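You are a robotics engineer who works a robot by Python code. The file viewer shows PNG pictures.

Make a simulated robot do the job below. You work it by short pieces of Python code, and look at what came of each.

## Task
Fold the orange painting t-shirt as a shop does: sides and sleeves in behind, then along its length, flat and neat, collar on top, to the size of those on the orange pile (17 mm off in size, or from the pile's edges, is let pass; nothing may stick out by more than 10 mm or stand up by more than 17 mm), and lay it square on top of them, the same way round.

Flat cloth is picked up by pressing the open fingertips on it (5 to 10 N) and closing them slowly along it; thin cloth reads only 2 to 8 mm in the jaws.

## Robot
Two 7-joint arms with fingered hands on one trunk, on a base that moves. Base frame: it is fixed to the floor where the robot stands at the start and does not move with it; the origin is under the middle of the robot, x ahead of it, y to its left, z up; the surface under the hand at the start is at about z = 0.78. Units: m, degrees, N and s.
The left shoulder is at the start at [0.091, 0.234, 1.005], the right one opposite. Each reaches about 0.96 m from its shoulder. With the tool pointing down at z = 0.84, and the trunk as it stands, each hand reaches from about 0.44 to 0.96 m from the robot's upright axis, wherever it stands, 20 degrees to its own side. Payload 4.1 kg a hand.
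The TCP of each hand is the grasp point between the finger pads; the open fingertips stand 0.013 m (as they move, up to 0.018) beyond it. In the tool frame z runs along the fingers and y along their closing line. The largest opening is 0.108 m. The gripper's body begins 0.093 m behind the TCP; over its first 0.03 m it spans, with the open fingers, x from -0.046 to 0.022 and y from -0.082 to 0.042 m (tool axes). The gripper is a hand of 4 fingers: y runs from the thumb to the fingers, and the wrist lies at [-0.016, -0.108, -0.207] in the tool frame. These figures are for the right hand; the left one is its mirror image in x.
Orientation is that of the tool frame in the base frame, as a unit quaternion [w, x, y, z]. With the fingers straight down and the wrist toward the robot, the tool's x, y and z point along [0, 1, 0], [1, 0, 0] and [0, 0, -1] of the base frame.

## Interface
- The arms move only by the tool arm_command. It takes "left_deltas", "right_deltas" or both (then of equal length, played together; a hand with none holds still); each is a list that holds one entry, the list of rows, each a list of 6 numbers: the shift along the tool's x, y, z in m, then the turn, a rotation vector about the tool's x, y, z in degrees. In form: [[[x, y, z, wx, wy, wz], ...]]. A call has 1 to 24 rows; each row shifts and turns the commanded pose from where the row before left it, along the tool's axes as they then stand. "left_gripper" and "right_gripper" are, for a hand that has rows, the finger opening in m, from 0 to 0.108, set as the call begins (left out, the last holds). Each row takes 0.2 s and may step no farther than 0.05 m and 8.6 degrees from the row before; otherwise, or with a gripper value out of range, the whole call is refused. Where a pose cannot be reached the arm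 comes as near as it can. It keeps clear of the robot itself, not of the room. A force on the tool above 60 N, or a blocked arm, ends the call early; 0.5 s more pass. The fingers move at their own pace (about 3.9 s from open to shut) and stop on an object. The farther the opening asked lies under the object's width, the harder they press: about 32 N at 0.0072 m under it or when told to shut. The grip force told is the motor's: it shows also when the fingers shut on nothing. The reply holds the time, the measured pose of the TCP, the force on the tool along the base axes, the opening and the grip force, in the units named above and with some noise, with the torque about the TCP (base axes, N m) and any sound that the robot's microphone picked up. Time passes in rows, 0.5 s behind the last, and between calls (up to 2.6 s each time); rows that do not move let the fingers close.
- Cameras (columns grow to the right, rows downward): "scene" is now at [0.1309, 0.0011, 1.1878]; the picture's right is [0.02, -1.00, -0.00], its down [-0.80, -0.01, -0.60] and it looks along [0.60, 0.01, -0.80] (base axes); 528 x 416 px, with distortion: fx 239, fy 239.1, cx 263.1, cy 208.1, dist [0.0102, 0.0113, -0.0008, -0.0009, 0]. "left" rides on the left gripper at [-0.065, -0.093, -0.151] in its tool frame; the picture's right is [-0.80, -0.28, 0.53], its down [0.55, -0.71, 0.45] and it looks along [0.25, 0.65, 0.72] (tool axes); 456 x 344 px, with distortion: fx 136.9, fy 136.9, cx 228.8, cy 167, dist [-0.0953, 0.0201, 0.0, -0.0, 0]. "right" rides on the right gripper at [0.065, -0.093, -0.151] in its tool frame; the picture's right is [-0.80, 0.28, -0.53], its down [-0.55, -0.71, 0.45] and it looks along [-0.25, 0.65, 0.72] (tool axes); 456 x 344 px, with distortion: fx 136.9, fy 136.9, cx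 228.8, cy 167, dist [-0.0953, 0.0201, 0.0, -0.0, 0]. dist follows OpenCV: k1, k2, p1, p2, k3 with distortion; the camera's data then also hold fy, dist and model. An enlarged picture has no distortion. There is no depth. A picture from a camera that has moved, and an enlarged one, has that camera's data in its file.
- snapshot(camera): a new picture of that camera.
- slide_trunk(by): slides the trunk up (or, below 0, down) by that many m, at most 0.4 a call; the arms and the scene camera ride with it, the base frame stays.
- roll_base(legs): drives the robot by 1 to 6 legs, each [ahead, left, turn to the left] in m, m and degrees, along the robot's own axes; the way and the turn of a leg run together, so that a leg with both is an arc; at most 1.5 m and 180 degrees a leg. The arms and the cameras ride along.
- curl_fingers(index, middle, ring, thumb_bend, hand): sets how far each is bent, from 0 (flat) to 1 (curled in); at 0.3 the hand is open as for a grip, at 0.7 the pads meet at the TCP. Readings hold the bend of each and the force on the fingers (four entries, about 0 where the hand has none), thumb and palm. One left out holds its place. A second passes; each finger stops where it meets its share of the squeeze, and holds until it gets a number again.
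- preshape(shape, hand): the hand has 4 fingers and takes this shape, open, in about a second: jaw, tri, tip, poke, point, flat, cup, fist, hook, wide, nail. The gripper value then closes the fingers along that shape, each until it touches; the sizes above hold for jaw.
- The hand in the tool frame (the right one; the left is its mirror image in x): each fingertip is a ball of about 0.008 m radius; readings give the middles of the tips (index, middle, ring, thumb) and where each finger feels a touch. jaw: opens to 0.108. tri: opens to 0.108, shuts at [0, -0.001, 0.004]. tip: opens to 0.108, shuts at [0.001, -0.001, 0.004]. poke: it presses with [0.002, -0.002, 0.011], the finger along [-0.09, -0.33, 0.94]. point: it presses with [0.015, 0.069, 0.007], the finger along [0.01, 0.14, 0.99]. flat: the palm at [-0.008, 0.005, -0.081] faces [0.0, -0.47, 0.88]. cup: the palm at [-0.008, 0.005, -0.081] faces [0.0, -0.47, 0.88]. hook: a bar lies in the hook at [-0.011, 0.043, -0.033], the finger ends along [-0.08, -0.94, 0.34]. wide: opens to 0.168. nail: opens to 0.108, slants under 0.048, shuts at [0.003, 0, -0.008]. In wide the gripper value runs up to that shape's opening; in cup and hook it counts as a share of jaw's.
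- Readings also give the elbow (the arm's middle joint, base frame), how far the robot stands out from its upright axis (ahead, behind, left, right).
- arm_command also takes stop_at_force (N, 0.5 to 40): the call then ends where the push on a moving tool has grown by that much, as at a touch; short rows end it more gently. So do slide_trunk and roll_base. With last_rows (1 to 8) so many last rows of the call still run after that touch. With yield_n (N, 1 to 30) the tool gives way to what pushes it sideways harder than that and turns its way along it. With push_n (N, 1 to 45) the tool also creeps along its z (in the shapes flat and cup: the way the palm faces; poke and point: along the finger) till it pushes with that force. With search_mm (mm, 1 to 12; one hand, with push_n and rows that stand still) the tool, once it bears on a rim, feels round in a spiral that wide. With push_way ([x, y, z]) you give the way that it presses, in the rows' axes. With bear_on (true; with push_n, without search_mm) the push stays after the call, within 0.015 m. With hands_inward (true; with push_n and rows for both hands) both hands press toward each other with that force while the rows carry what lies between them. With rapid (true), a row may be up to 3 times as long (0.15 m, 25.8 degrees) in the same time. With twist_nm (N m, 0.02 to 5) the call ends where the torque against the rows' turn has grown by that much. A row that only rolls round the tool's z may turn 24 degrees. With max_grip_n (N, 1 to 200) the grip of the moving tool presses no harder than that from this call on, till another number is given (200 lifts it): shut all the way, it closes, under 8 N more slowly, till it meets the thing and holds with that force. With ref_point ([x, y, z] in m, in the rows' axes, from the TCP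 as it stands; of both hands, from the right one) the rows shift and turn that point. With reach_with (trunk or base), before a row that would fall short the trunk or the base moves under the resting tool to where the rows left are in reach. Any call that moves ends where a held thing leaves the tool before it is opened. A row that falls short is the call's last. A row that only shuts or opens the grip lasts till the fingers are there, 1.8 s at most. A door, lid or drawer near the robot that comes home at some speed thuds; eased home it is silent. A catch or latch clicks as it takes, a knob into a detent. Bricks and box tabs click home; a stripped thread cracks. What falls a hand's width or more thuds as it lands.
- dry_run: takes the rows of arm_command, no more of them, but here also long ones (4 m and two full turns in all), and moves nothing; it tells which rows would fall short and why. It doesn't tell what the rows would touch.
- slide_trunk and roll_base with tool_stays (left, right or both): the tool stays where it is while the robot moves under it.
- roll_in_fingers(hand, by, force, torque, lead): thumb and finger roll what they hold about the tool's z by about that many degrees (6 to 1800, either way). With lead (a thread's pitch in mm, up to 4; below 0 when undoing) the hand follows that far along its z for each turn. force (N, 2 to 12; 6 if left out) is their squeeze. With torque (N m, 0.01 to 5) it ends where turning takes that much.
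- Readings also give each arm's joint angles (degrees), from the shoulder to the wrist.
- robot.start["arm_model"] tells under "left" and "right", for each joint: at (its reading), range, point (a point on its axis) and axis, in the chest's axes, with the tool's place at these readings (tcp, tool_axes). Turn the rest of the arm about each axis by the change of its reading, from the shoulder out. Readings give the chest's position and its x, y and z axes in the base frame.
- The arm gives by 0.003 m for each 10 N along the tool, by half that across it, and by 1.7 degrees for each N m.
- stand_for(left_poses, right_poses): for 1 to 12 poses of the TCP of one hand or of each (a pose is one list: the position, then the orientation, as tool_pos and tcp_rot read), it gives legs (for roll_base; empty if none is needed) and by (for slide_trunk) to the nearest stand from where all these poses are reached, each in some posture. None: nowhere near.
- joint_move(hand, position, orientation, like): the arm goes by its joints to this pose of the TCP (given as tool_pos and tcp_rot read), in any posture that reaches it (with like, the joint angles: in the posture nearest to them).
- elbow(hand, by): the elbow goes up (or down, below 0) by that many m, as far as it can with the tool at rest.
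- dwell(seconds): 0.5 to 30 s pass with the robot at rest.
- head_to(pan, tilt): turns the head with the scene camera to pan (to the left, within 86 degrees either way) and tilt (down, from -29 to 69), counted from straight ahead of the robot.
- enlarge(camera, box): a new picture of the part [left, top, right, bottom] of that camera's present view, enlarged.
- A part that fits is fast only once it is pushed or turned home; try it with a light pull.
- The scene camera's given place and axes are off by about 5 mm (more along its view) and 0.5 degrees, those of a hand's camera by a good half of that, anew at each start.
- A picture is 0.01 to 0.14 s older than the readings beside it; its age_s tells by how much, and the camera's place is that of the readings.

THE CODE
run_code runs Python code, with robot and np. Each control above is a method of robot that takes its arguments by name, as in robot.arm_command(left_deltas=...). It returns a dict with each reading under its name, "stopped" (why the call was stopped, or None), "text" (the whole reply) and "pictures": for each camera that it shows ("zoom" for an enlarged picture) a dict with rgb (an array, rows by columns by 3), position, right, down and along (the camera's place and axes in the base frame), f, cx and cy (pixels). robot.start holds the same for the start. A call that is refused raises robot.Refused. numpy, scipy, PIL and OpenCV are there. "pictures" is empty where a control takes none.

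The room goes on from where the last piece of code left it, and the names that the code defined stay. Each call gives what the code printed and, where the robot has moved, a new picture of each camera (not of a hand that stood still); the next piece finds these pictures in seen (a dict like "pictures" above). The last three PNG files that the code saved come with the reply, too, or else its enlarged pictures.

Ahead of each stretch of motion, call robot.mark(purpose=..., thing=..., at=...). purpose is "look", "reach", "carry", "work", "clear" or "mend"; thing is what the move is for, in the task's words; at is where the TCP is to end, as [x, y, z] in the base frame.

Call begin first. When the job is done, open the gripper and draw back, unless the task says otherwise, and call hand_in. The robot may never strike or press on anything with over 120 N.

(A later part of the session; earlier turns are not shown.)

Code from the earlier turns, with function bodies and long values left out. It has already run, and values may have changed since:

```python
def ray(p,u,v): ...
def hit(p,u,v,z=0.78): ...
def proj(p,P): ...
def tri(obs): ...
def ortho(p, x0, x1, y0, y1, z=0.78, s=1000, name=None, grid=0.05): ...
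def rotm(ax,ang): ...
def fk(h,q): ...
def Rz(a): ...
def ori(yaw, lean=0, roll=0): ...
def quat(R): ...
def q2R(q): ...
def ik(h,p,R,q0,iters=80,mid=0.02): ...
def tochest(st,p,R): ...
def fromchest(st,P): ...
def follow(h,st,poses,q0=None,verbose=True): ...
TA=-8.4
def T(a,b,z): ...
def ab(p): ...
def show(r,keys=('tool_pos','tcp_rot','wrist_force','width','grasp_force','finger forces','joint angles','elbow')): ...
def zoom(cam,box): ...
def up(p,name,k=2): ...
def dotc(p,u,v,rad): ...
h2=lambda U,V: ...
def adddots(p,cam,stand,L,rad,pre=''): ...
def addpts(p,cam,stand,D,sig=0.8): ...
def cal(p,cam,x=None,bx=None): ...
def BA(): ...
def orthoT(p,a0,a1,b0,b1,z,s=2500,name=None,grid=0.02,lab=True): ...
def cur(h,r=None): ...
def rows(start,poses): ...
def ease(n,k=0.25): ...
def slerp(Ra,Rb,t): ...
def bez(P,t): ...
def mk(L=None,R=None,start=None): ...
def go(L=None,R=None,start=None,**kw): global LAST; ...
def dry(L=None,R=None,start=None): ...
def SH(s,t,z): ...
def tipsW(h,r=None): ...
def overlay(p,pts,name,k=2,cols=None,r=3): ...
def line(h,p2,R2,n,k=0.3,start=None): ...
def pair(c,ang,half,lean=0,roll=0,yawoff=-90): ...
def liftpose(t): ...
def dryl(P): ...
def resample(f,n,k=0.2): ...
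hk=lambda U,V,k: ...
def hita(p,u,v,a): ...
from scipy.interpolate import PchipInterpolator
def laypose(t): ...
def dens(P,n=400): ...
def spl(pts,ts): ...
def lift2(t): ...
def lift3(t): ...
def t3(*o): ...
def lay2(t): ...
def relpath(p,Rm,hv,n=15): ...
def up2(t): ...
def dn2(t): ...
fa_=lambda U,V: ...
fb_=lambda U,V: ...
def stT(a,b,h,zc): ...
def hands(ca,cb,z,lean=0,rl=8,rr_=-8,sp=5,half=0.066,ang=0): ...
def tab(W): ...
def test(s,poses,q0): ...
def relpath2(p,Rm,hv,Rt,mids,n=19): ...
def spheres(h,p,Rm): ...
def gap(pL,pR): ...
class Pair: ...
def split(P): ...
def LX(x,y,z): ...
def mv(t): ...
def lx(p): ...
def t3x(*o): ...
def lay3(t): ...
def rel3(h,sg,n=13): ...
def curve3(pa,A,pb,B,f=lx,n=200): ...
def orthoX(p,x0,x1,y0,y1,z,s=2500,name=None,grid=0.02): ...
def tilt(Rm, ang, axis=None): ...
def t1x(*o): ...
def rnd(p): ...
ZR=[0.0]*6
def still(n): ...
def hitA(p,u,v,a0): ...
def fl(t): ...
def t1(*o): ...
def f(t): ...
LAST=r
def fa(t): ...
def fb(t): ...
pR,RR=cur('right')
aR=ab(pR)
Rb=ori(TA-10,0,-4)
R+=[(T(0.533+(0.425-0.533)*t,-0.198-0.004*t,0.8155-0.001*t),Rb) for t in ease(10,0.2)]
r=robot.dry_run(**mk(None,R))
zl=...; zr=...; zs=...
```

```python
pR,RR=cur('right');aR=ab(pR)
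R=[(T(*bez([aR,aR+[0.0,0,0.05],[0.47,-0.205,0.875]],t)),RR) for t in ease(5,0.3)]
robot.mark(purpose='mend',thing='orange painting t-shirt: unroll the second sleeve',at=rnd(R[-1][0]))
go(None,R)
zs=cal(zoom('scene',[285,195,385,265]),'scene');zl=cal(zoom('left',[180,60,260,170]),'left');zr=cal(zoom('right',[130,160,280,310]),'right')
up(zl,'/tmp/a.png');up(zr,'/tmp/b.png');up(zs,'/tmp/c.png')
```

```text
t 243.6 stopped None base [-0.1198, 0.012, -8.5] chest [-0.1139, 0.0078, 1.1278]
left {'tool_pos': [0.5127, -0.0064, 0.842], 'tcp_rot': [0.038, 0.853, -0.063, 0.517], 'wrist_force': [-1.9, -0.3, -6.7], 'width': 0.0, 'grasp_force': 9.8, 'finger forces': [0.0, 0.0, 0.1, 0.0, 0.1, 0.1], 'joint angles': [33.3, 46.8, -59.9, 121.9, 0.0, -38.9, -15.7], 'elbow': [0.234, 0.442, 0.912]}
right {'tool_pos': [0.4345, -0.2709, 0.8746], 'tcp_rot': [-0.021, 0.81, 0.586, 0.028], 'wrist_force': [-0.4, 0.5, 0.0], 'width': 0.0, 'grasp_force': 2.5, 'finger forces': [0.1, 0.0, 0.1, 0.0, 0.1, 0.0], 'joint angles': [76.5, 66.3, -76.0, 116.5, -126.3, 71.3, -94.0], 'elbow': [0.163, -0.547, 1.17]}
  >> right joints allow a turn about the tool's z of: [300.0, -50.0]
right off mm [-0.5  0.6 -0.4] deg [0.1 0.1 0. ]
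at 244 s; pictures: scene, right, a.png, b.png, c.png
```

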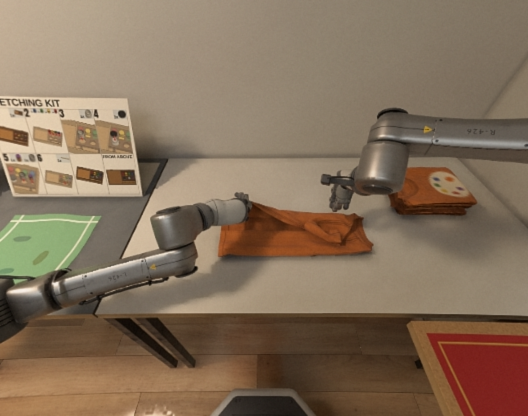

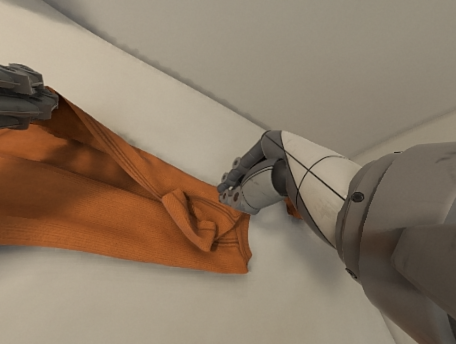

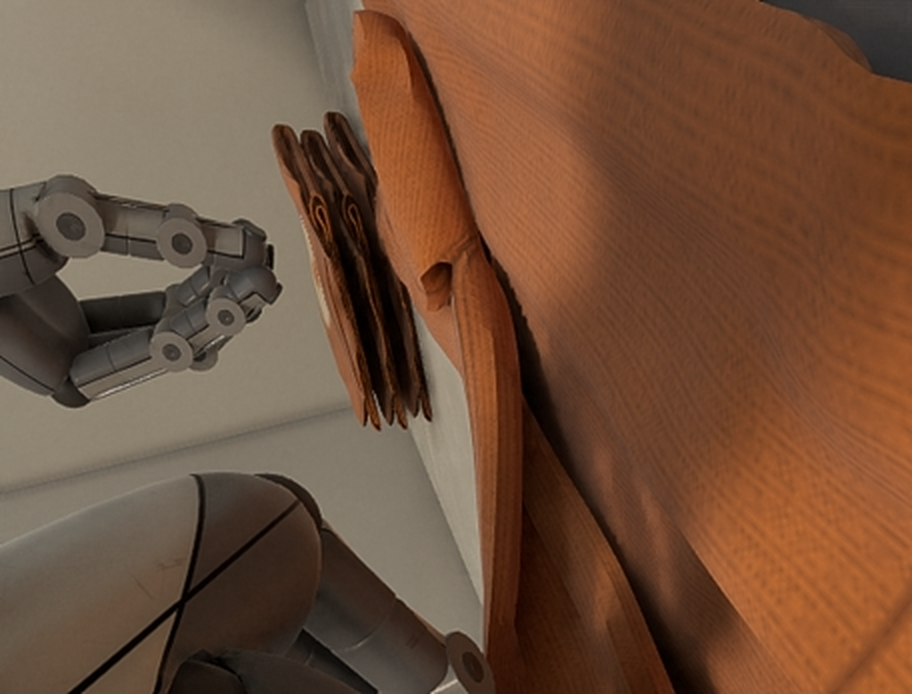

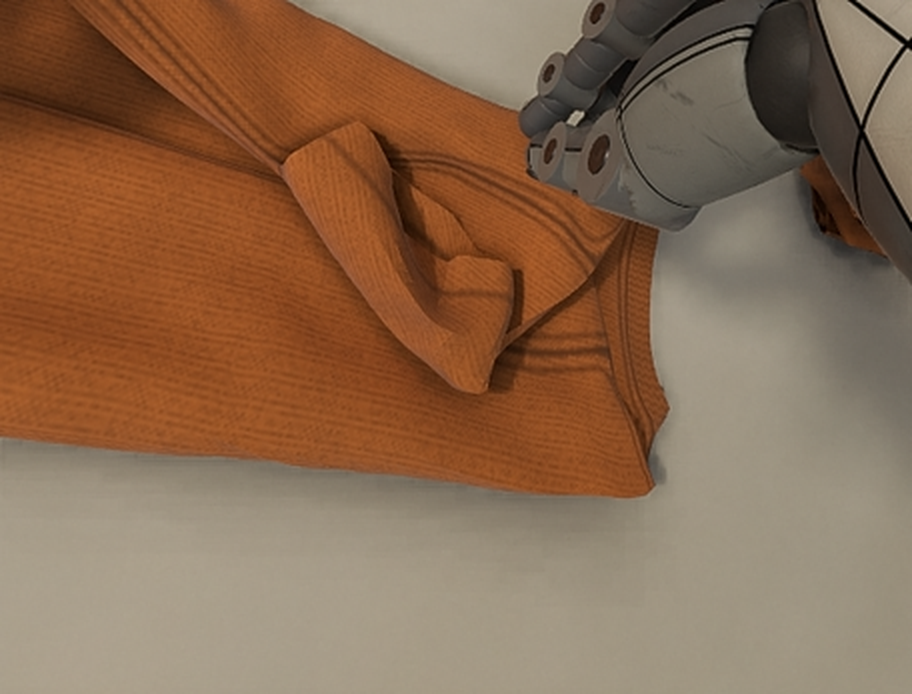

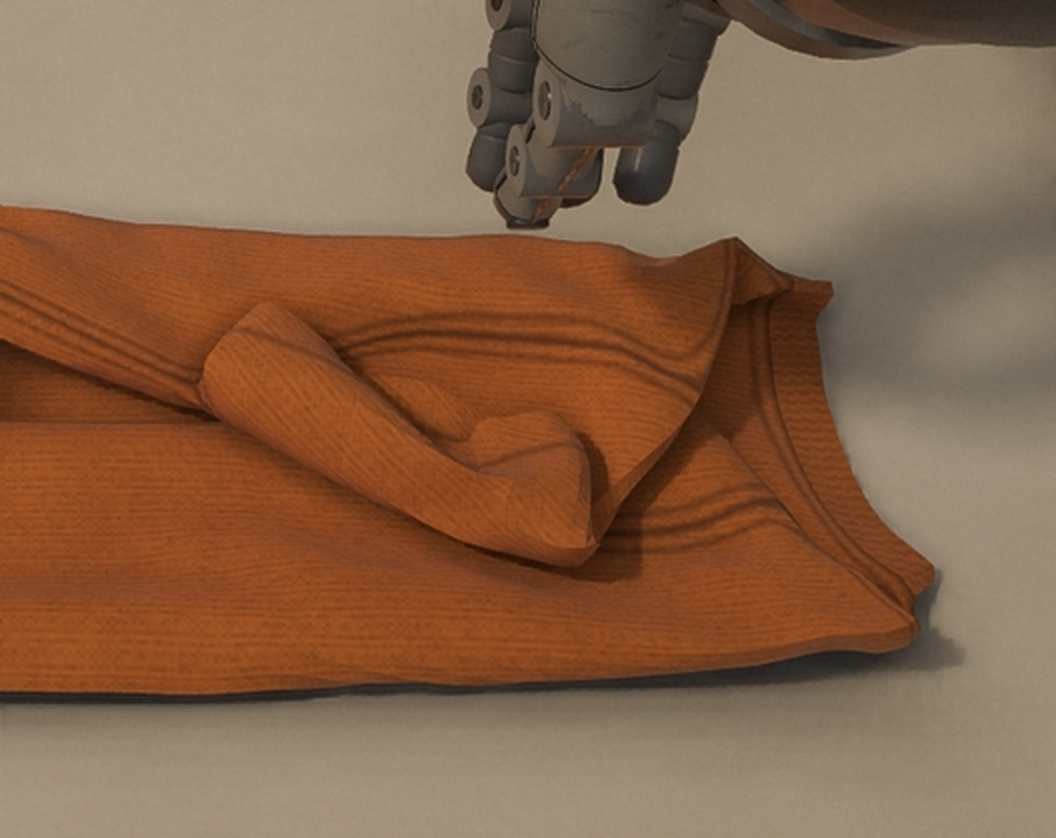

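```python
for n,o in [('tip far r',((zs,555,413),(zr,510,265))),('tip far l',((zs,480,422),(zr,455,258))),('fold corner',((zs,585,565),(zr,485,392))),('cuff low',((zs,266,302),(zr,360,122))),('armpit',((zs,200,383),(zr,283,165))),('patch',((zs,430,383),(zr,452,212))),('valley',((zs,478,470),(zr,437,300))),('shoulder',((zs,735,238),(zr,640,205)))]:
    print(n,t3(*o))
orthoT(zs,0.35,0.55,-0.33,-0.10,0.803,s=4000,name='/tmp/c.png');orthoT(zr,0.35,0.55,-0.33,-0.10,0.803,s=4000,name='/tmp/b.png')
print([k for k in LAST if k.startswith('right')])
```

```text
tip far r (array([ 0.4456, -0.2193,  0.8026]), array([1.1, 1.1]))
tip far l (array([ 0.4427, -0.1975,  0.8019]), array([0.1, 0.1]))
fold corner (array([ 0.4019, -0.2209,  0.7948]), array([2.2, 2.2]))
cuff low (array([ 0.4809, -0.1443,  0.8069]), array([0., 0.]))
armpit (array([ 0.4586, -0.1247,  0.7985]), array([0.1, 0.1]))
patch (array([ 0.4618, -0.191 ,  0.795 ]), array([2.2, 2.2]))
valley (array([ 0.4267, -0.1944,  0.8018]), array([0.3, 0.3]))
shoulder (array([ 0.4747, -0.2618,  0.8377]), array([3., 3.]))
['right_tool_pos', 'right_tcp_rot', 'right_wrist_force', 'right_wrist_torque', 'right_width', 'right_grasp_force', 'right_shape', 'right_bend', 'right_finger forces', 'right_fingertips', 'right_joint angles', 'right_elbow', "right joints allow a turn about the tool's z of"]
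at 244 s; pictures: c.png, b.png
```

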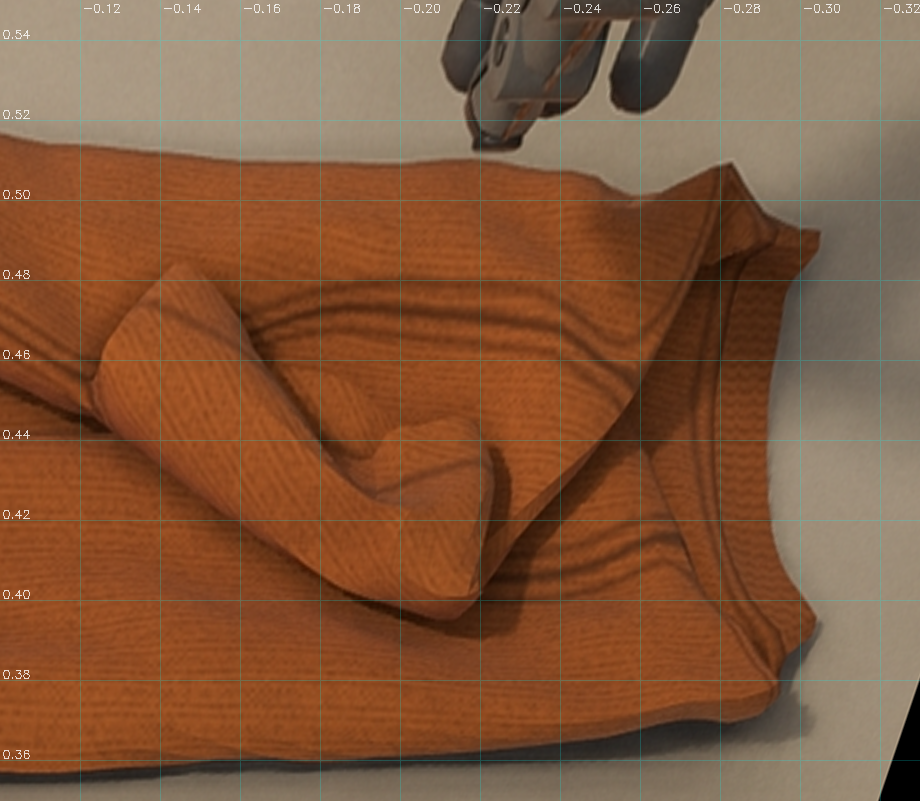

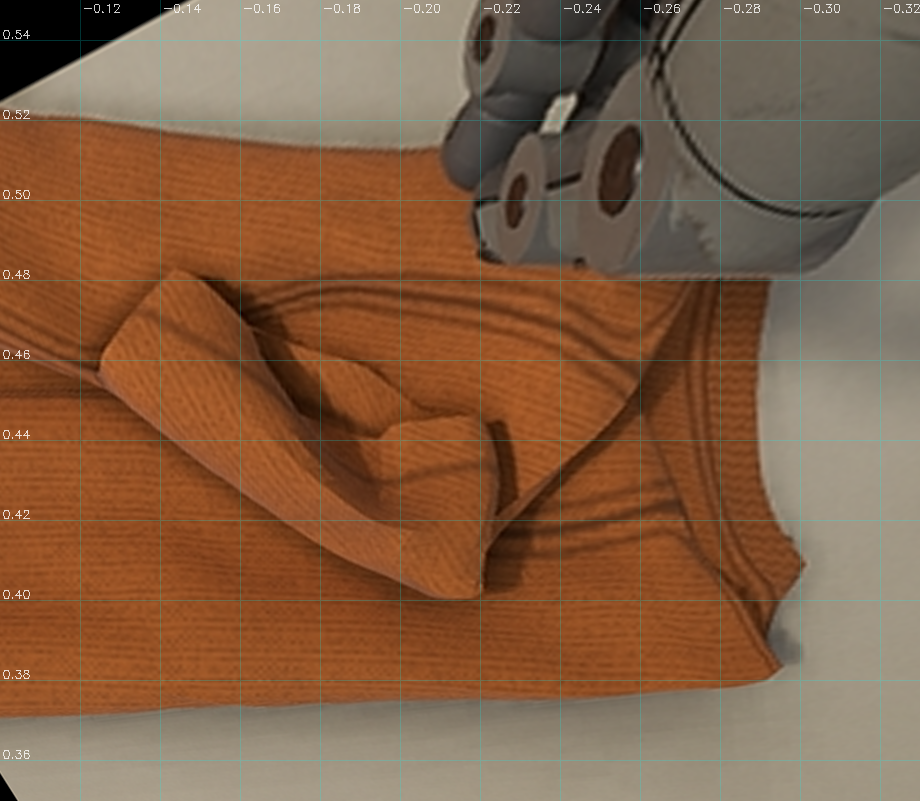

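```python
pR,RR=cur('right');aR=ab(pR);Rb=ori(TA-10,-1,-3)
g=T(0.459,-0.208,0.810)
R=[(bez([pR,g+[0,0,0.04],g],t),slerp(RR,Rb,t)) for t in ease(7,0.3)]
robot.mark(purpose='work',thing='orange painting t-shirt: stroke the second sleeve out flat',at=rnd(T(0.424,-0.202,0.80)))
go(None,R,right_gripper=0.036)
r=robot.arm_command(right_deltas=still(8),push_n=5);LAST=r;show(r)
print(ab(cur('right')[0]),[ab(p) for p in tipsW('right')])
zr=cal(zoom('right',[130,130,290,280]),'right');zl=cal(zoom('left',[180,60,260,170]),'left')
```

```text
t 245.5 stopped None base [-0.1198, 0.012, -8.5] chest [-0.114, 0.0079, 1.1278]
left {'tool_pos': [0.5128, -0.0062, 0.8419], 'tcp_rot': [0.038, 0.853, -0.063, 0.517], 'wrist_force': [-3.5, -0.6, -6.5], 'width': 0.0, 'grasp_force': 9.9, 'finger forces': [0.0, 0.1, 0.0, 0.0, 0.0, 0.1], 'joint angles': [33.3, 46.9, -59.9, 121.9, 0.0, -38.9, -15.7], 'elbow': [0.234, 0.442, 0.912]}
right {'tool_pos': [0.4241, -0.2735, 0.8097], 'tcp_rot': [-0.01, 0.812, 0.583, 0.028], 'wrist_force': [-0.3, -0.5, -0.2], 'width': 0.0357, 'grasp_force': 0.0, 'finger forces': [0.1, 0.0, 0.0, 0.1, 0.0, 0.0], 'joint angles': [70.5, 63.4, -78.6, 117.2, -136.3, 70.8, -88.7], 'elbow': [0.168, -0.544, 1.131]}
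  >> right joints allow a turn about the tool's z of: [300.0, -50.0]
right off mm [ 0.4 -0.7 -0.3] deg [ 0.3 -0.  -0.3]
t 247.6 stopped None base [-0.1198, 0.012, -8.5] chest [-0.1144, 0.0079, 1.1279]
left {'tool_pos': [0.5126, -0.0063, 0.8419], 'tcp_rot': [0.038, 0.853, -0.063, 0.517], 'wrist_force': [-3.2, -0.1, -6.8], 'width': 0.0, 'grasp_force': 9.7, 'finger forces': [0.1, 0.0, 0.1, 0.0, 0.1, 0.1], 'joint angles': [33.3, 46.8, -59.9, 121.8, 0.0, -38.9, -15.7], 'elbow': [0.234, 0.442, 0.912]}
right {'tool_pos': [0.4238, -0.2723, 0.8009], 'tcp_rot': [-0.01, 0.812, 0.583, 0.027], 'wrist_force': [-1.1, -0.8, 3.7], 'width': 0.0342, 'grasp_force': 0.1, 'finger forces': [0.0, 0.0, 0.0, 0.0, 0.1, 0.1], 'joint angles': [69.7, 62.8, -78.9, 116.8, -137.4, 70.6, -88.3], 'elbow': [0.169, -0.543, 1.125]}
  >> right joints allow a turn about the tool's z of: [300.0, -50.0]
[ 0.459  -0.2075  0.8009] [array([ 0.4861, -0.2032,  0.7963]), array([ 0.4833, -0.2207,  0.7968]), array([ 0.4802, -0.2399,  0.7997]), array([ 0.4336, -0.2049,  0.7979])]
at 248 s; pictures: scene, right, 337_zoom.png, 338_zoom.png
```

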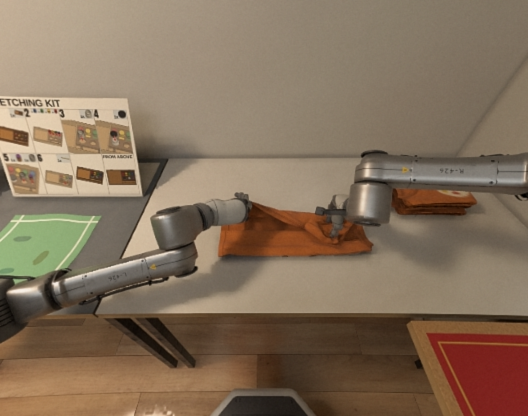

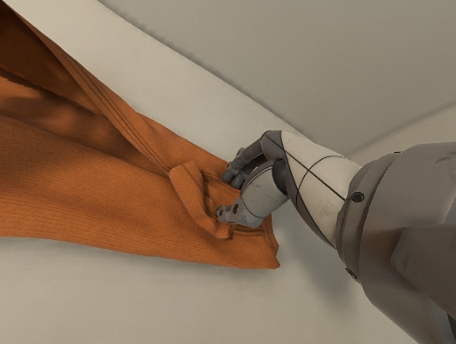

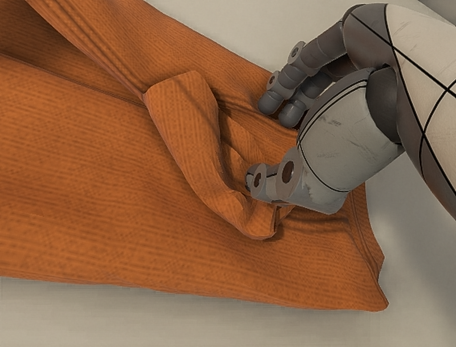

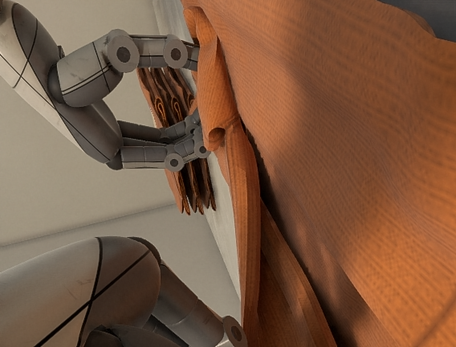

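```python
rw=[[0,-0.0028,0,0,0,0] for _ in range(13)]+[list(ZR)]
r=robot.arm_command(right_deltas=[rw],right_gripper=0.108,push_n=4);LAST=r;show(r)
print(ab(cur('right')[0]),[ab(p) for p in tipsW('right')])
zr=cal(zoom('right',[110,110,300,310]),'right');zl=cal(zoom('left',[180,20,300,170]),'left');zs=cal(zoom('scene',[205,170,385,280]),'scene')
```

```text
t 251.0 stopped None base [-0.1198, 0.012, -8.5] chest [-0.1145, 0.0082, 1.1279]
left {'tool_pos': [0.5126, -0.006, 0.842], 'tcp_rot': [0.038, 0.853, -0.063, 0.517], 'wrist_force': [-3.8, -0.7, -6.8], 'width': 0.0, 'grasp_force': 10.8, 'finger forces': [0.1, 0.0, 0.0, 0.0, 0.0, 0.0], 'joint angles': [33.3, 46.8, -60.0, 121.8, 0.0, -38.9, -15.7], 'elbow': [0.234, 0.442, 0.912]}
right {'tool_pos': [0.3911, -0.261, 0.797], 'tcp_rot': [-0.004, 0.812, 0.583, 0.033], 'wrist_force': [1.2, -1.3, 6.4], 'width': 0.1035, 'grasp_force': 0.0, 'finger forces': [0.1, 0.0, 0.0, 0.0, 0.1, 0.1], 'joint angles': [68.3, 62.9, -79.0, 123.5, -141.2, 75.1, -83.3], 'elbow': [0.166, -0.545, 1.119]}
  >> right joints allow a turn about the tool's z of: [300.0, -50.0]
[ 0.425  -0.2011  0.797 ] [array([ 0.4817, -0.2029,  0.7943]), array([ 0.4821, -0.221 ,  0.794 ]), array([ 0.4807, -0.2389,  0.7971]), array([ 0.3633, -0.1963,  0.7928])]
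at 251 s; pictures: scene, right, 341_zoom.png, 342_zoom.png, 343_zoom.png
```

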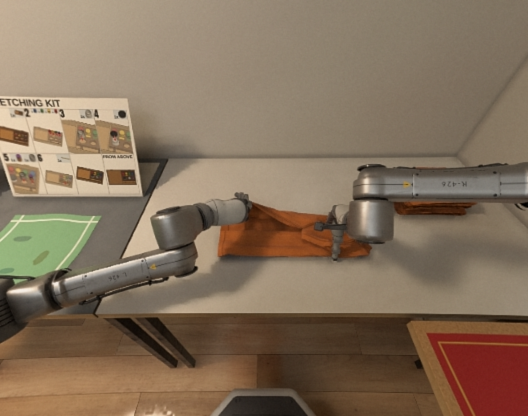

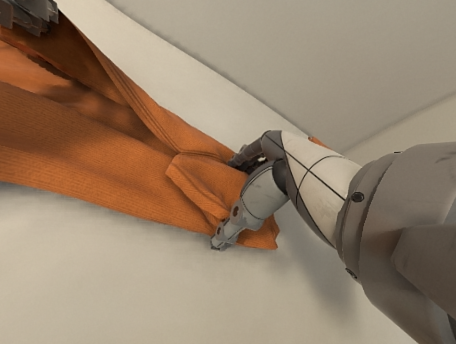

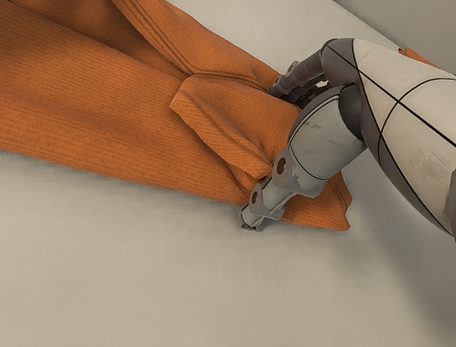

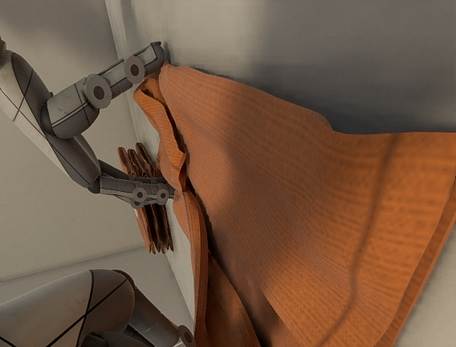

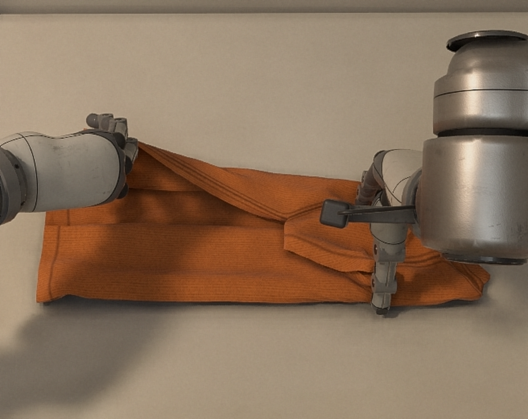

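```python
pR,RR=cur('right');aR=ab(pR)
R=[(T(*bez([aR,aR+[0.0,0,0.06],[0.45,-0.215,0.89]],t)),RR) for t in ease(5,0.3)]
robot.mark(purpose='clear',thing='orange painting t-shirt',at=rnd(R[-1][0]))
go(None,R)
zs=cal(zoom('scene',[275,195,385,270]),'scene');zl=cal(zoom('left',[180,40,280,170]),'left');zr=cal(zoom('right',[100,140,280,310]),'right')
up(zl,'/tmp/a.png');up(zr,'/tmp/b.png');up(zs,'/tmp/c.png')
```

```text
t 252.6 stopped None base [-0.1198, 0.012, -8.5] chest [-0.114, 0.0078, 1.1278]
left {'tool_pos': [0.5128, -0.0063, 0.8419], 'tcp_rot': [0.038, 0.853, -0.063, 0.517], 'wrist_force': [-3.2, 0.4, -7.0], 'width': 0.0, 'grasp_force': 9.8, 'finger forces': [0.0, 0.0, 0.0, 0.0, 0.0, 0.0], 'joint angles': [33.3, 46.9, -59.9, 121.9, 0.0, -38.9, -15.7], 'elbow': [0.234, 0.442, 0.912]}
right {'tool_pos': [0.4139, -0.2783, 0.8872], 'tcp_rot': [-0.008, 0.812, 0.583, 0.028], 'wrist_force': [-0.2, 0.3, 0.6], 'width': 0.1044, 'grasp_force': 0.1, 'finger forces': [0.1, 0.0, 0.0, 0.0, 0.0, 0.0], 'joint angles': [76.3, 68.9, -74.4, 121.3, -126.9, 74.3, -92.6], 'elbow': [0.149, -0.556, 1.176]}
  >> right joints allow a turn about the tool's z of: [300.0, -50.0]
right off mm [ 0.1  0.1 -2.8] deg [0.  0.7 0. ]
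at 253 s; pictures: scene, right, a.png, b.png, c.png
```

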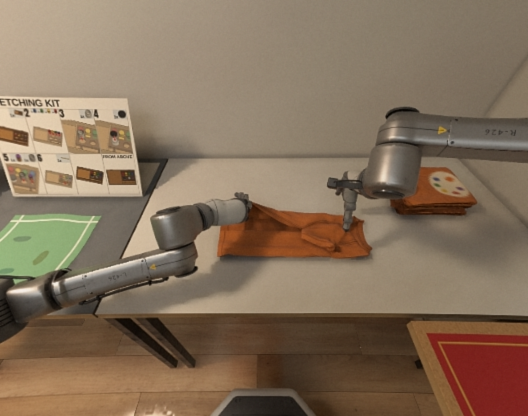

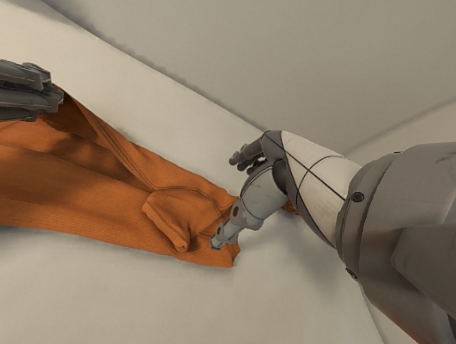

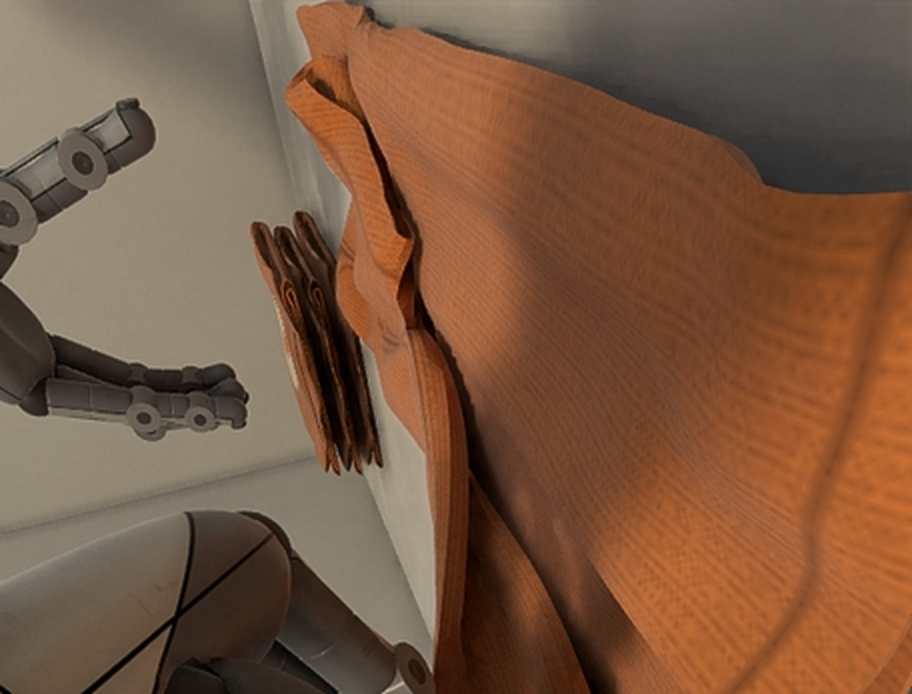

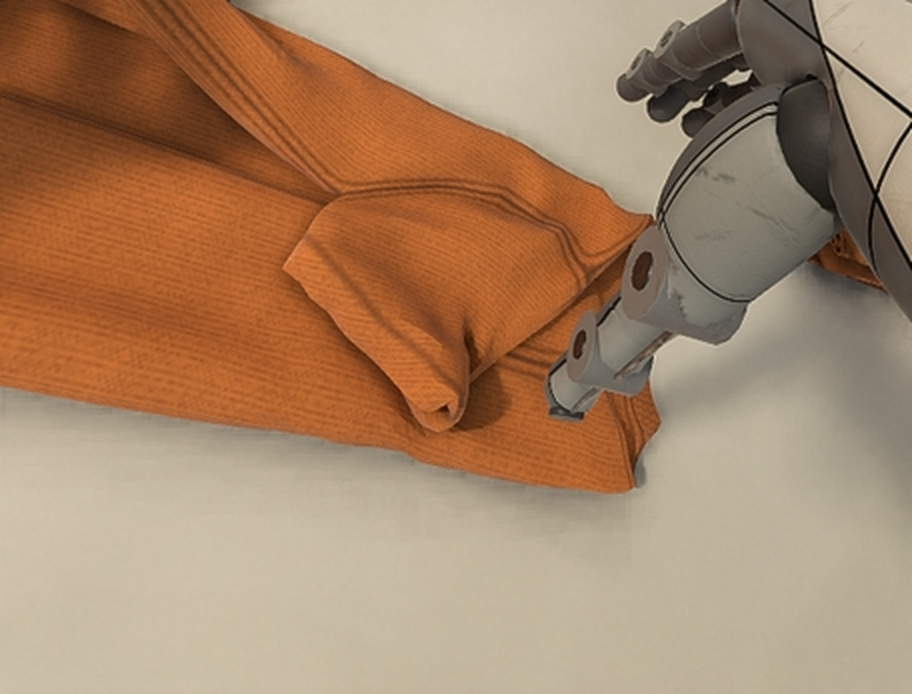

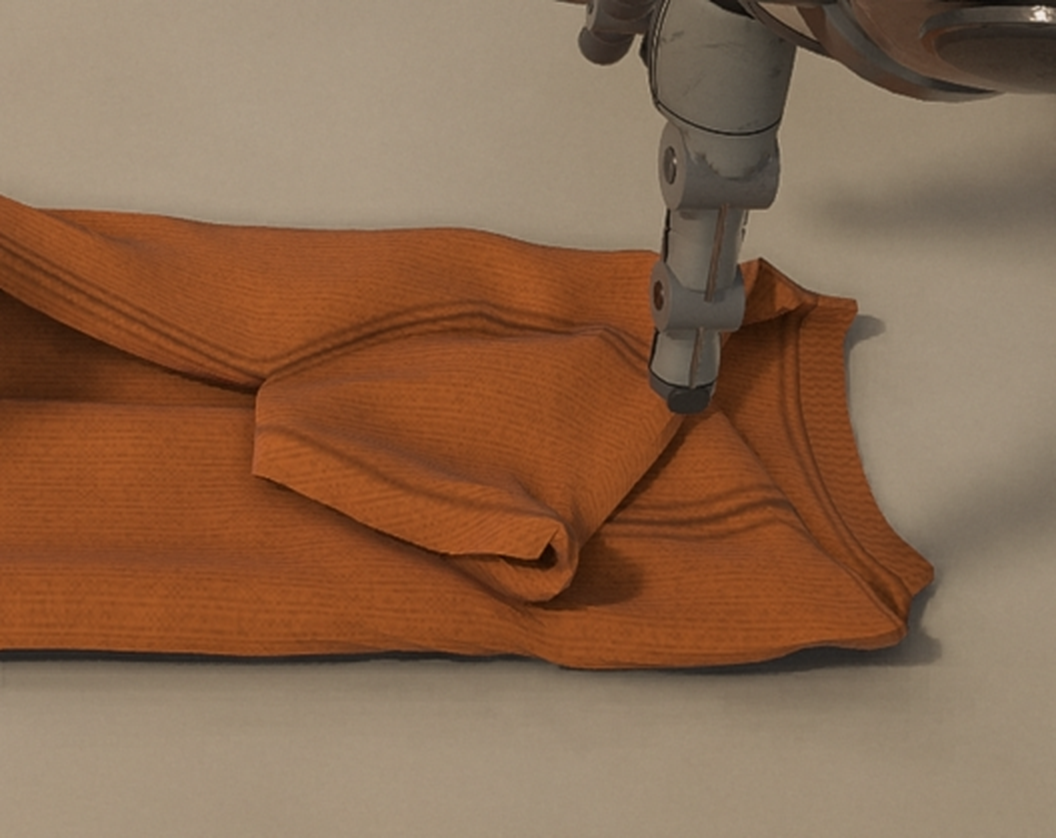

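```python
zs2=cal(zoom('scene',[315,230,355,262]),'scene');zr2=cal(zoom('right',[160,222,205,262]),'right');zl2=cal(zoom('left',[195,45,235,85]),'left')
up(zl2,'/tmp/a.png');up(zr2,'/tmp/b.png');up(zs2,'/tmp/c.png')
print(t3((zs,556,520),(zr,458,397),(zl,290,92)),t3((zs,543,600),(zr,440,431)),t3((zs,253,474),(zr,283,267),(zl,410,240)))
```

```text
(array([ 0.3857, -0.1914,  0.8201]), array([1.4, 1.5, 1.2])) (array([ 0.377 , -0.1926,  0.7946]), array([2.8, 2.8])) (array([ 0.4207, -0.114 ,  0.7952]), array([1. , 0.5, 0.9]))
at 253 s; pictures: a.png, b.png, c.png
```

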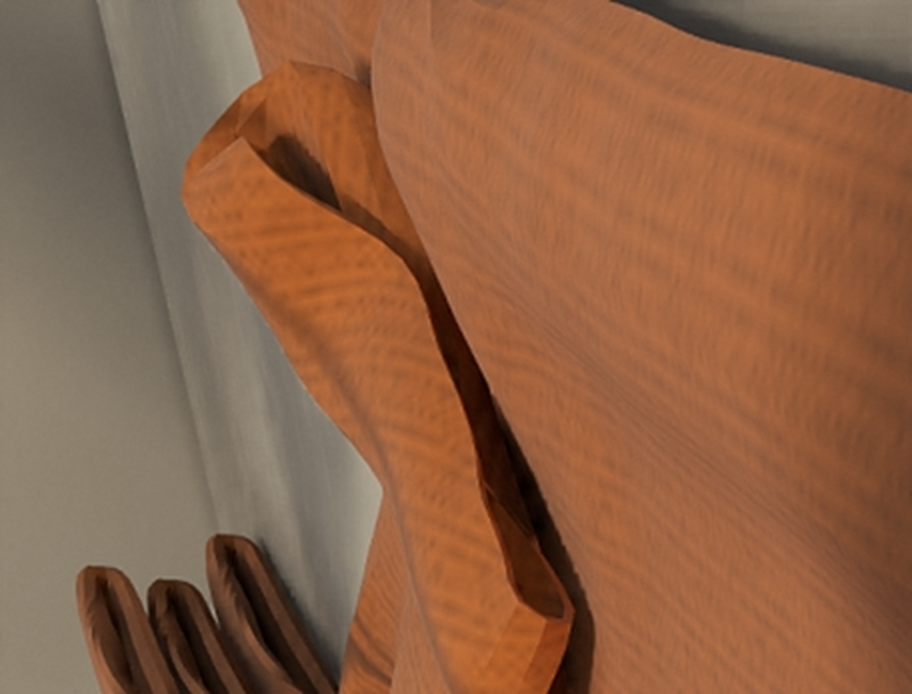

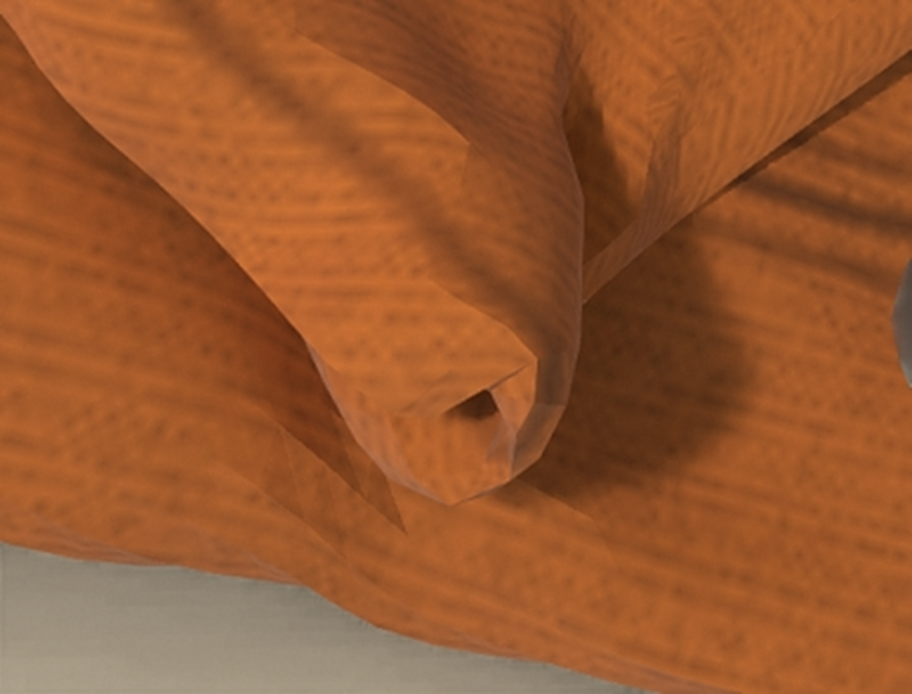

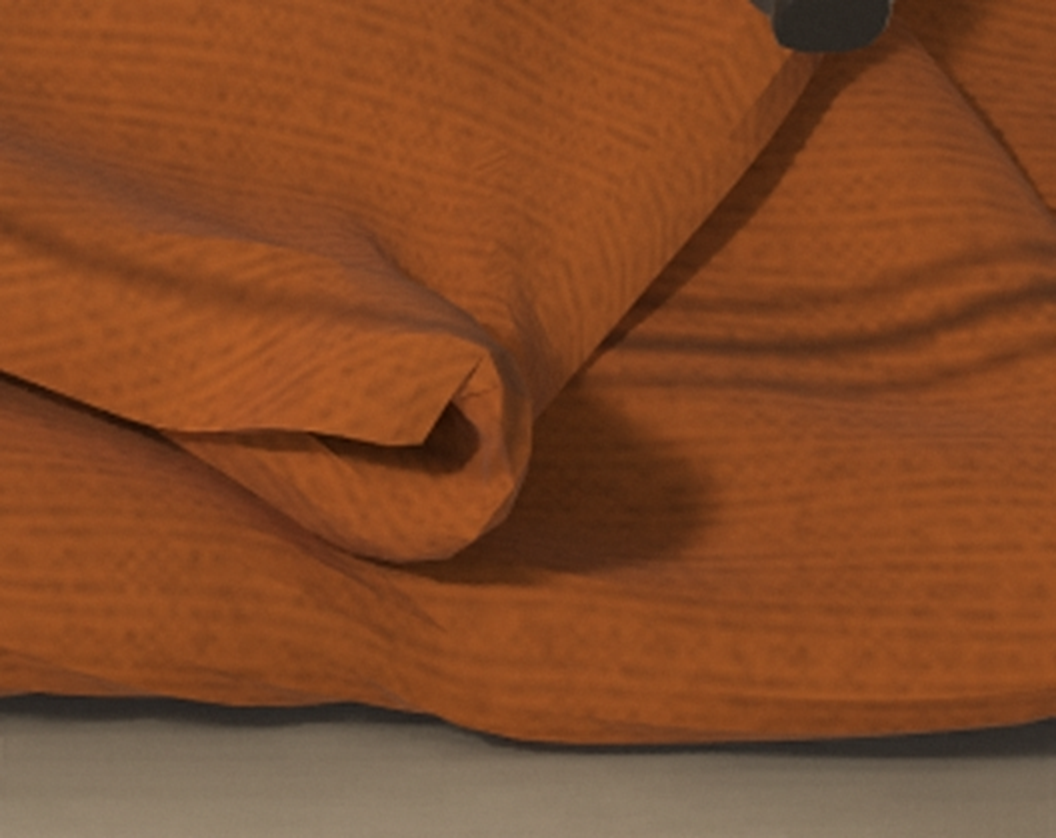

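```python
pR,RR=cur('right');Rb=ori(TA-12,-5,-3)
g=T(0.392,-0.186,0.815)
R=[(bez([pR,g+[0,0,0.075],g+[0,0,0.04],g],t),slerp(RR,Rb,t)) for t in ease(14,0.25)]
r=robot.dry_run(**mk(None,R));print(r['text'])
if 'every row is in reach' in r['text']:
    robot.mark(purpose='mend',thing='orange painting t-shirt: take the second cuff to draw the slack out',at=rnd(g))
    go(None,R,right_gripper=0.036)
    print([ab(p) for p in tipsW('right')])
    zr=cal(zoom('right',[160,140,280,260]),'right');zl=cal(zoom('left',[180,30,260,130]),'left')
```

```text
every row is in reach
right fingertips at the last pose, as now bent (base frame): [[0.421, -0.255, 0.817], [0.415, -0.272, 0.816], [0.409, -0.289, 0.819], [0.301, -0.227, 0.807]]
t 255.9 stopped None base [-0.1198, 0.012, -8.5] chest [-0.1141, 0.008, 1.1278]
left {'tool_pos': [0.5128, -0.0062, 0.8419], 'tcp_rot': [0.038, 0.853, -0.063, 0.517], 'wrist_force': [-3.7, 0.6, -5.9], 'width': 0.0, 'grasp_force': 9.9, 'finger forces': [0.0, 0.0, 0.1, 0.0, 0.0, 0.1], 'joint angles': [33.3, 46.9, -59.9, 121.8, 0.0, -38.9, -15.7], 'elbow': [0.234, 0.442, 0.912]}
right {'tool_pos': [0.3608, -0.2418, 0.8149], 'tcp_rot': [0.018, 0.817, 0.574, 0.046], 'wrist_force': [-0.3, -0.6, 0.0], 'width': 0.036, 'grasp_force': 0.1, 'finger forces': [0.0, 0.1, 0.0, 0.0, 0.1, 0.1], 'joint angles': [69.1, 61.1, -78.4, 131.6, -144.1, 84.9, -76.4], 'elbow': [0.176, -0.537, 1.118]}
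  >> right joints allow a turn about the tool's z of: [290.0, -130.0]
right off mm [ 0.2 -0.5 -0.1] deg [0.2 0.2 0.5]
[array([ 0.4196, -0.1828,  0.8125]), array([ 0.416 , -0.2009,  0.8123]), array([ 0.4125, -0.2177,  0.8147]), array([ 0.3655, -0.1832,  0.8095])]
at 256 s; pictures: scene, right, 355_zoom.png, 356_zoom.png
```

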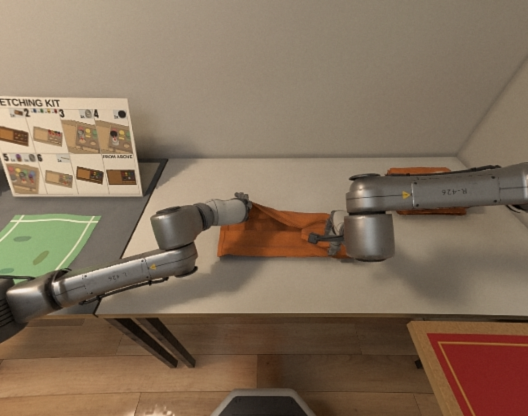

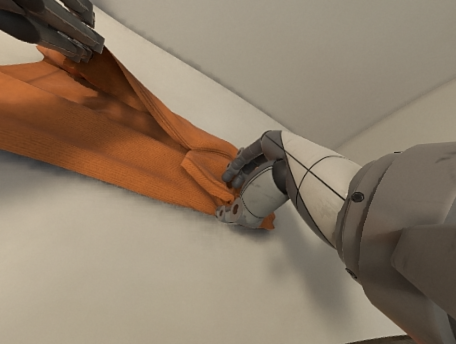

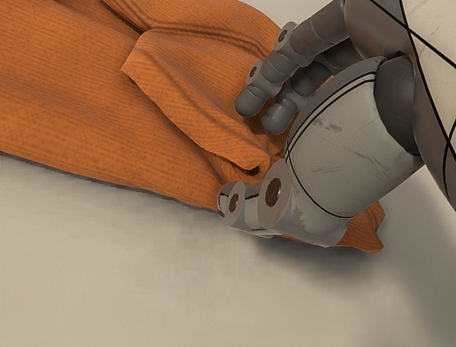

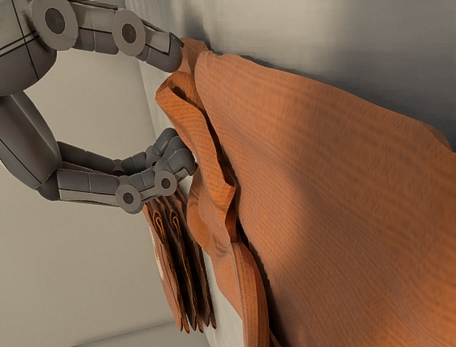

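```python
r=robot.arm_command(right_deltas=still(8),right_gripper=0,max_grip_n=10);LAST=r;show(r)
zr0=cal(zoom('right',[160,140,280,260]),'right')
pR,RR=cur('right');aR=ab(pR)
R=[(T(*bez([aR,aR+[0.005,0,0.035],[0.435,-0.195,0.875]],t)),RR) for t in ease(5,0.3)]
robot.mark(purpose='mend',thing='orange painting t-shirt: open the second side and draw its slack out',at=rnd(T(0.635,-0.212,0.875)))
go(None,R)
zr=cal(zoom('right',[100,130,290,310]),'right');zl=cal(zoom('left',[160,40,280,170]),'left')
```

```text
t 259.8 stopped None base [-0.1198, 0.012, -8.5] chest [-0.1141, 0.008, 1.1278]
left {'tool_pos': [0.5128, -0.0062, 0.8419], 'tcp_rot': [0.038, 0.853, -0.063, 0.517], 'wrist_force': [-3.9, 0.4, -5.6], 'width': 0.0, 'grasp_force': 9.6, 'finger forces': [0.1, 0.0, 0.1, 0.0, 0.0, 0.0], 'joint angles': [33.3, 46.8, -59.9, 121.8, 0.0, -38.9, -15.7], 'elbow': [0.234, 0.442, 0.912]}
right {'tool_pos': [0.3608, -0.2417, 0.8151], 'tcp_rot': [0.018, 0.817, 0.574, 0.046], 'wrist_force': [-0.6, -0.6, -0.1], 'width': 0.0, 'grasp_force': 10.1, 'finger forces': [0.0, 0.0, 0.1, 0.0, 0.0, 0.1], 'joint angles': [69.1, 61.1, -78.3, 131.7, -144.1, 84.9, -76.4], 'elbow': [0.176, -0.537, 1.118]}
  >> right joints allow a turn about the tool's z of: [290.0, -130.0]
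t 261.3 stopped None base [-0.1198, 0.012, -8.5] chest [-0.114, 0.0078, 1.1293]
left {'tool_pos': [0.5128, -0.0063, 0.8417], 'tcp_rot': [0.038, 0.853, -0.063, 0.517], 'wrist_force': [-3.0, -0.5, -6.0], 'width': 0.0, 'grasp_force': 9.8, 'finger forces': [0.0, 0.0, 0.1, 0.0, 0.0, 0.0], 'joint angles': [33.1, 46.7, -59.9, 121.7, -0.1, -38.8, -15.7], 'elbow': [0.233, 0.441, 0.913]}
right {'tool_pos': [0.4016, -0.2558, 0.875], 'tcp_rot': [0.017, 0.818, 0.574, 0.046], 'wrist_force': [-0.9, -0.5, -0.3], 'width': 0.0, 'grasp_force': 9.6, 'finger forces': [0.0, 0.0, 0.0, 0.1, 0.0, 0.0], 'joint angles': [75.7, 64.9, -75.6, 126.2, -134.1, 80.5, -83.7], 'elbow': [0.169, -0.543, 1.164]}
  >> right joints allow a turn about the tool's z of: [290.0, -50.0]
right off mm [-0.2  0.7  0. ] deg [ 0.1  0.1 -0.1]
at 262 s; pictures: scene, right, 359_zoom.png, 361_zoom.png, 362_zoom.png
```

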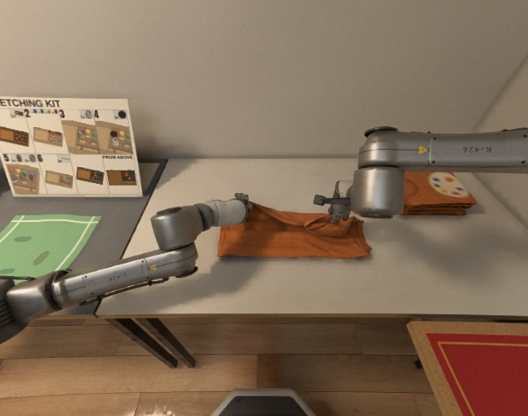

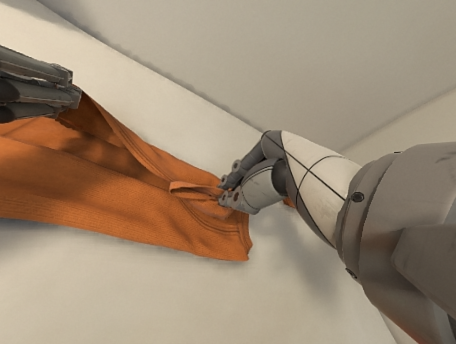

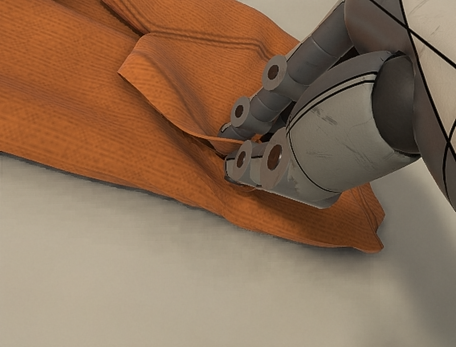

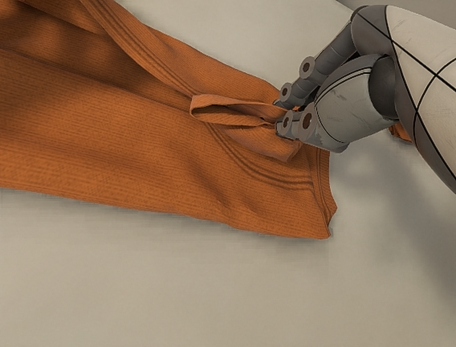

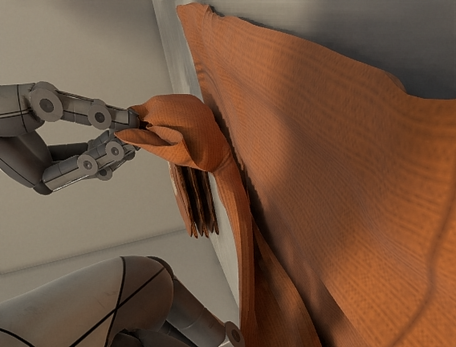

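```python
aL=ab(cur('left')[0]);aR=ab(cur('right')[0])
kR=np.array([aR,[0.50,-0.202,0.925],[0.575,-0.208,0.925],[0.648,-0.212,0.882]])
kL=np.array([aL,[0.53,0.067,0.858],[0.556,0.065,0.857],[0.582,0.063,0.842]])
u=np.array([0,0.33,0.66,1]);iR=PchipInterpolator(u,kR);iL=PchipInterpolator(u,kL)
P=[((T(*iL(t)),ori(TA-90,0,-62+34*t)),(T(*iR(t)),ori(TA-12+4*t,-5+25*t,-3))) for t in ease(12,0.25)]
r=robot.dry_run(**mk([p[0] for p in P],[p[1] for p in P]));print(r['text'])
if 'every row is in reach' in r['text']:
    go([p[0] for p in P],[p[1] for p in P])
    zs=cal(zoom('scene',[205,150,385,280]),'scene');zl=cal(zoom('left',[165,40,400,280]),'left');zr=cal(zoom('right',[0,120,290,344]),'right')
    up(zl,'/tmp/a.png');up(zr,'/tmp/b.png');up(zs,'/tmp/c.png')
```

```text
every row is in reach
left fingertips at the last pose, as now bent (base frame): [[0.578, -0.028, 0.833], [0.595, -0.029, 0.842], [0.608, -0.026, 0.854], [0.587, -0.013, 0.838]]
right fingertips at the last pose, as now bent (base frame): [[0.612, -0.296, 0.88], [0.607, -0.315, 0.876], [0.601, -0.331, 0.882], [0.599, -0.301, 0.883]]
t 264.4 stopped None base [-0.1198, 0.012, -8.5] chest [-0.1123, 0.0077, 1.1293]
left {'tool_pos': [0.5847, -0.0231, 0.8418], 'tcp_rot': [0.017, 0.968, -0.071, 0.239], 'wrist_force': [-5.2, 0.1, -5.5], 'width': 0.0, 'grasp_force': 10.3, 'finger forces': [0.0, 0.0, 0.0, 0.1, 0.0, 0.0], 'joint angles': [64.8, 49.7, -71.0, 105.3, 66.4, -39.7, -26.3], 'elbow': [0.344, 0.393, 1.066]}
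right {'tool_pos': [0.61, -0.3055, 0.8832], 'tcp_rot': [-0.152, 0.793, 0.584, -0.083], 'wrist_force': [-1.5, -0.4, 1.2], 'width': 0.0, 'grasp_force': 9.9, 'finger forces': [0.1, 0.0, 0.0, 0.0, 0.0, 0.0], 'joint angles': [79.5, 45.0, -71.9, 54.5, -97.6, 72.0, -143.9], 'elbow': [0.259, -0.447, 1.139]}
  >> left joints allow a turn about the tool's z of: [220.0, -170.0]
  >> right joints allow a turn about the tool's z of: [60.0, -20.0]
left off mm [-0.3 -0.4 -0.2] deg [0.1 0.3 0. ]
right off mm [-0.1 -1.1  1.2] deg [-0.3 -0.2 -0.3]
at 265 s; pictures: scene, right, left, a.png, b.png, c.png
```

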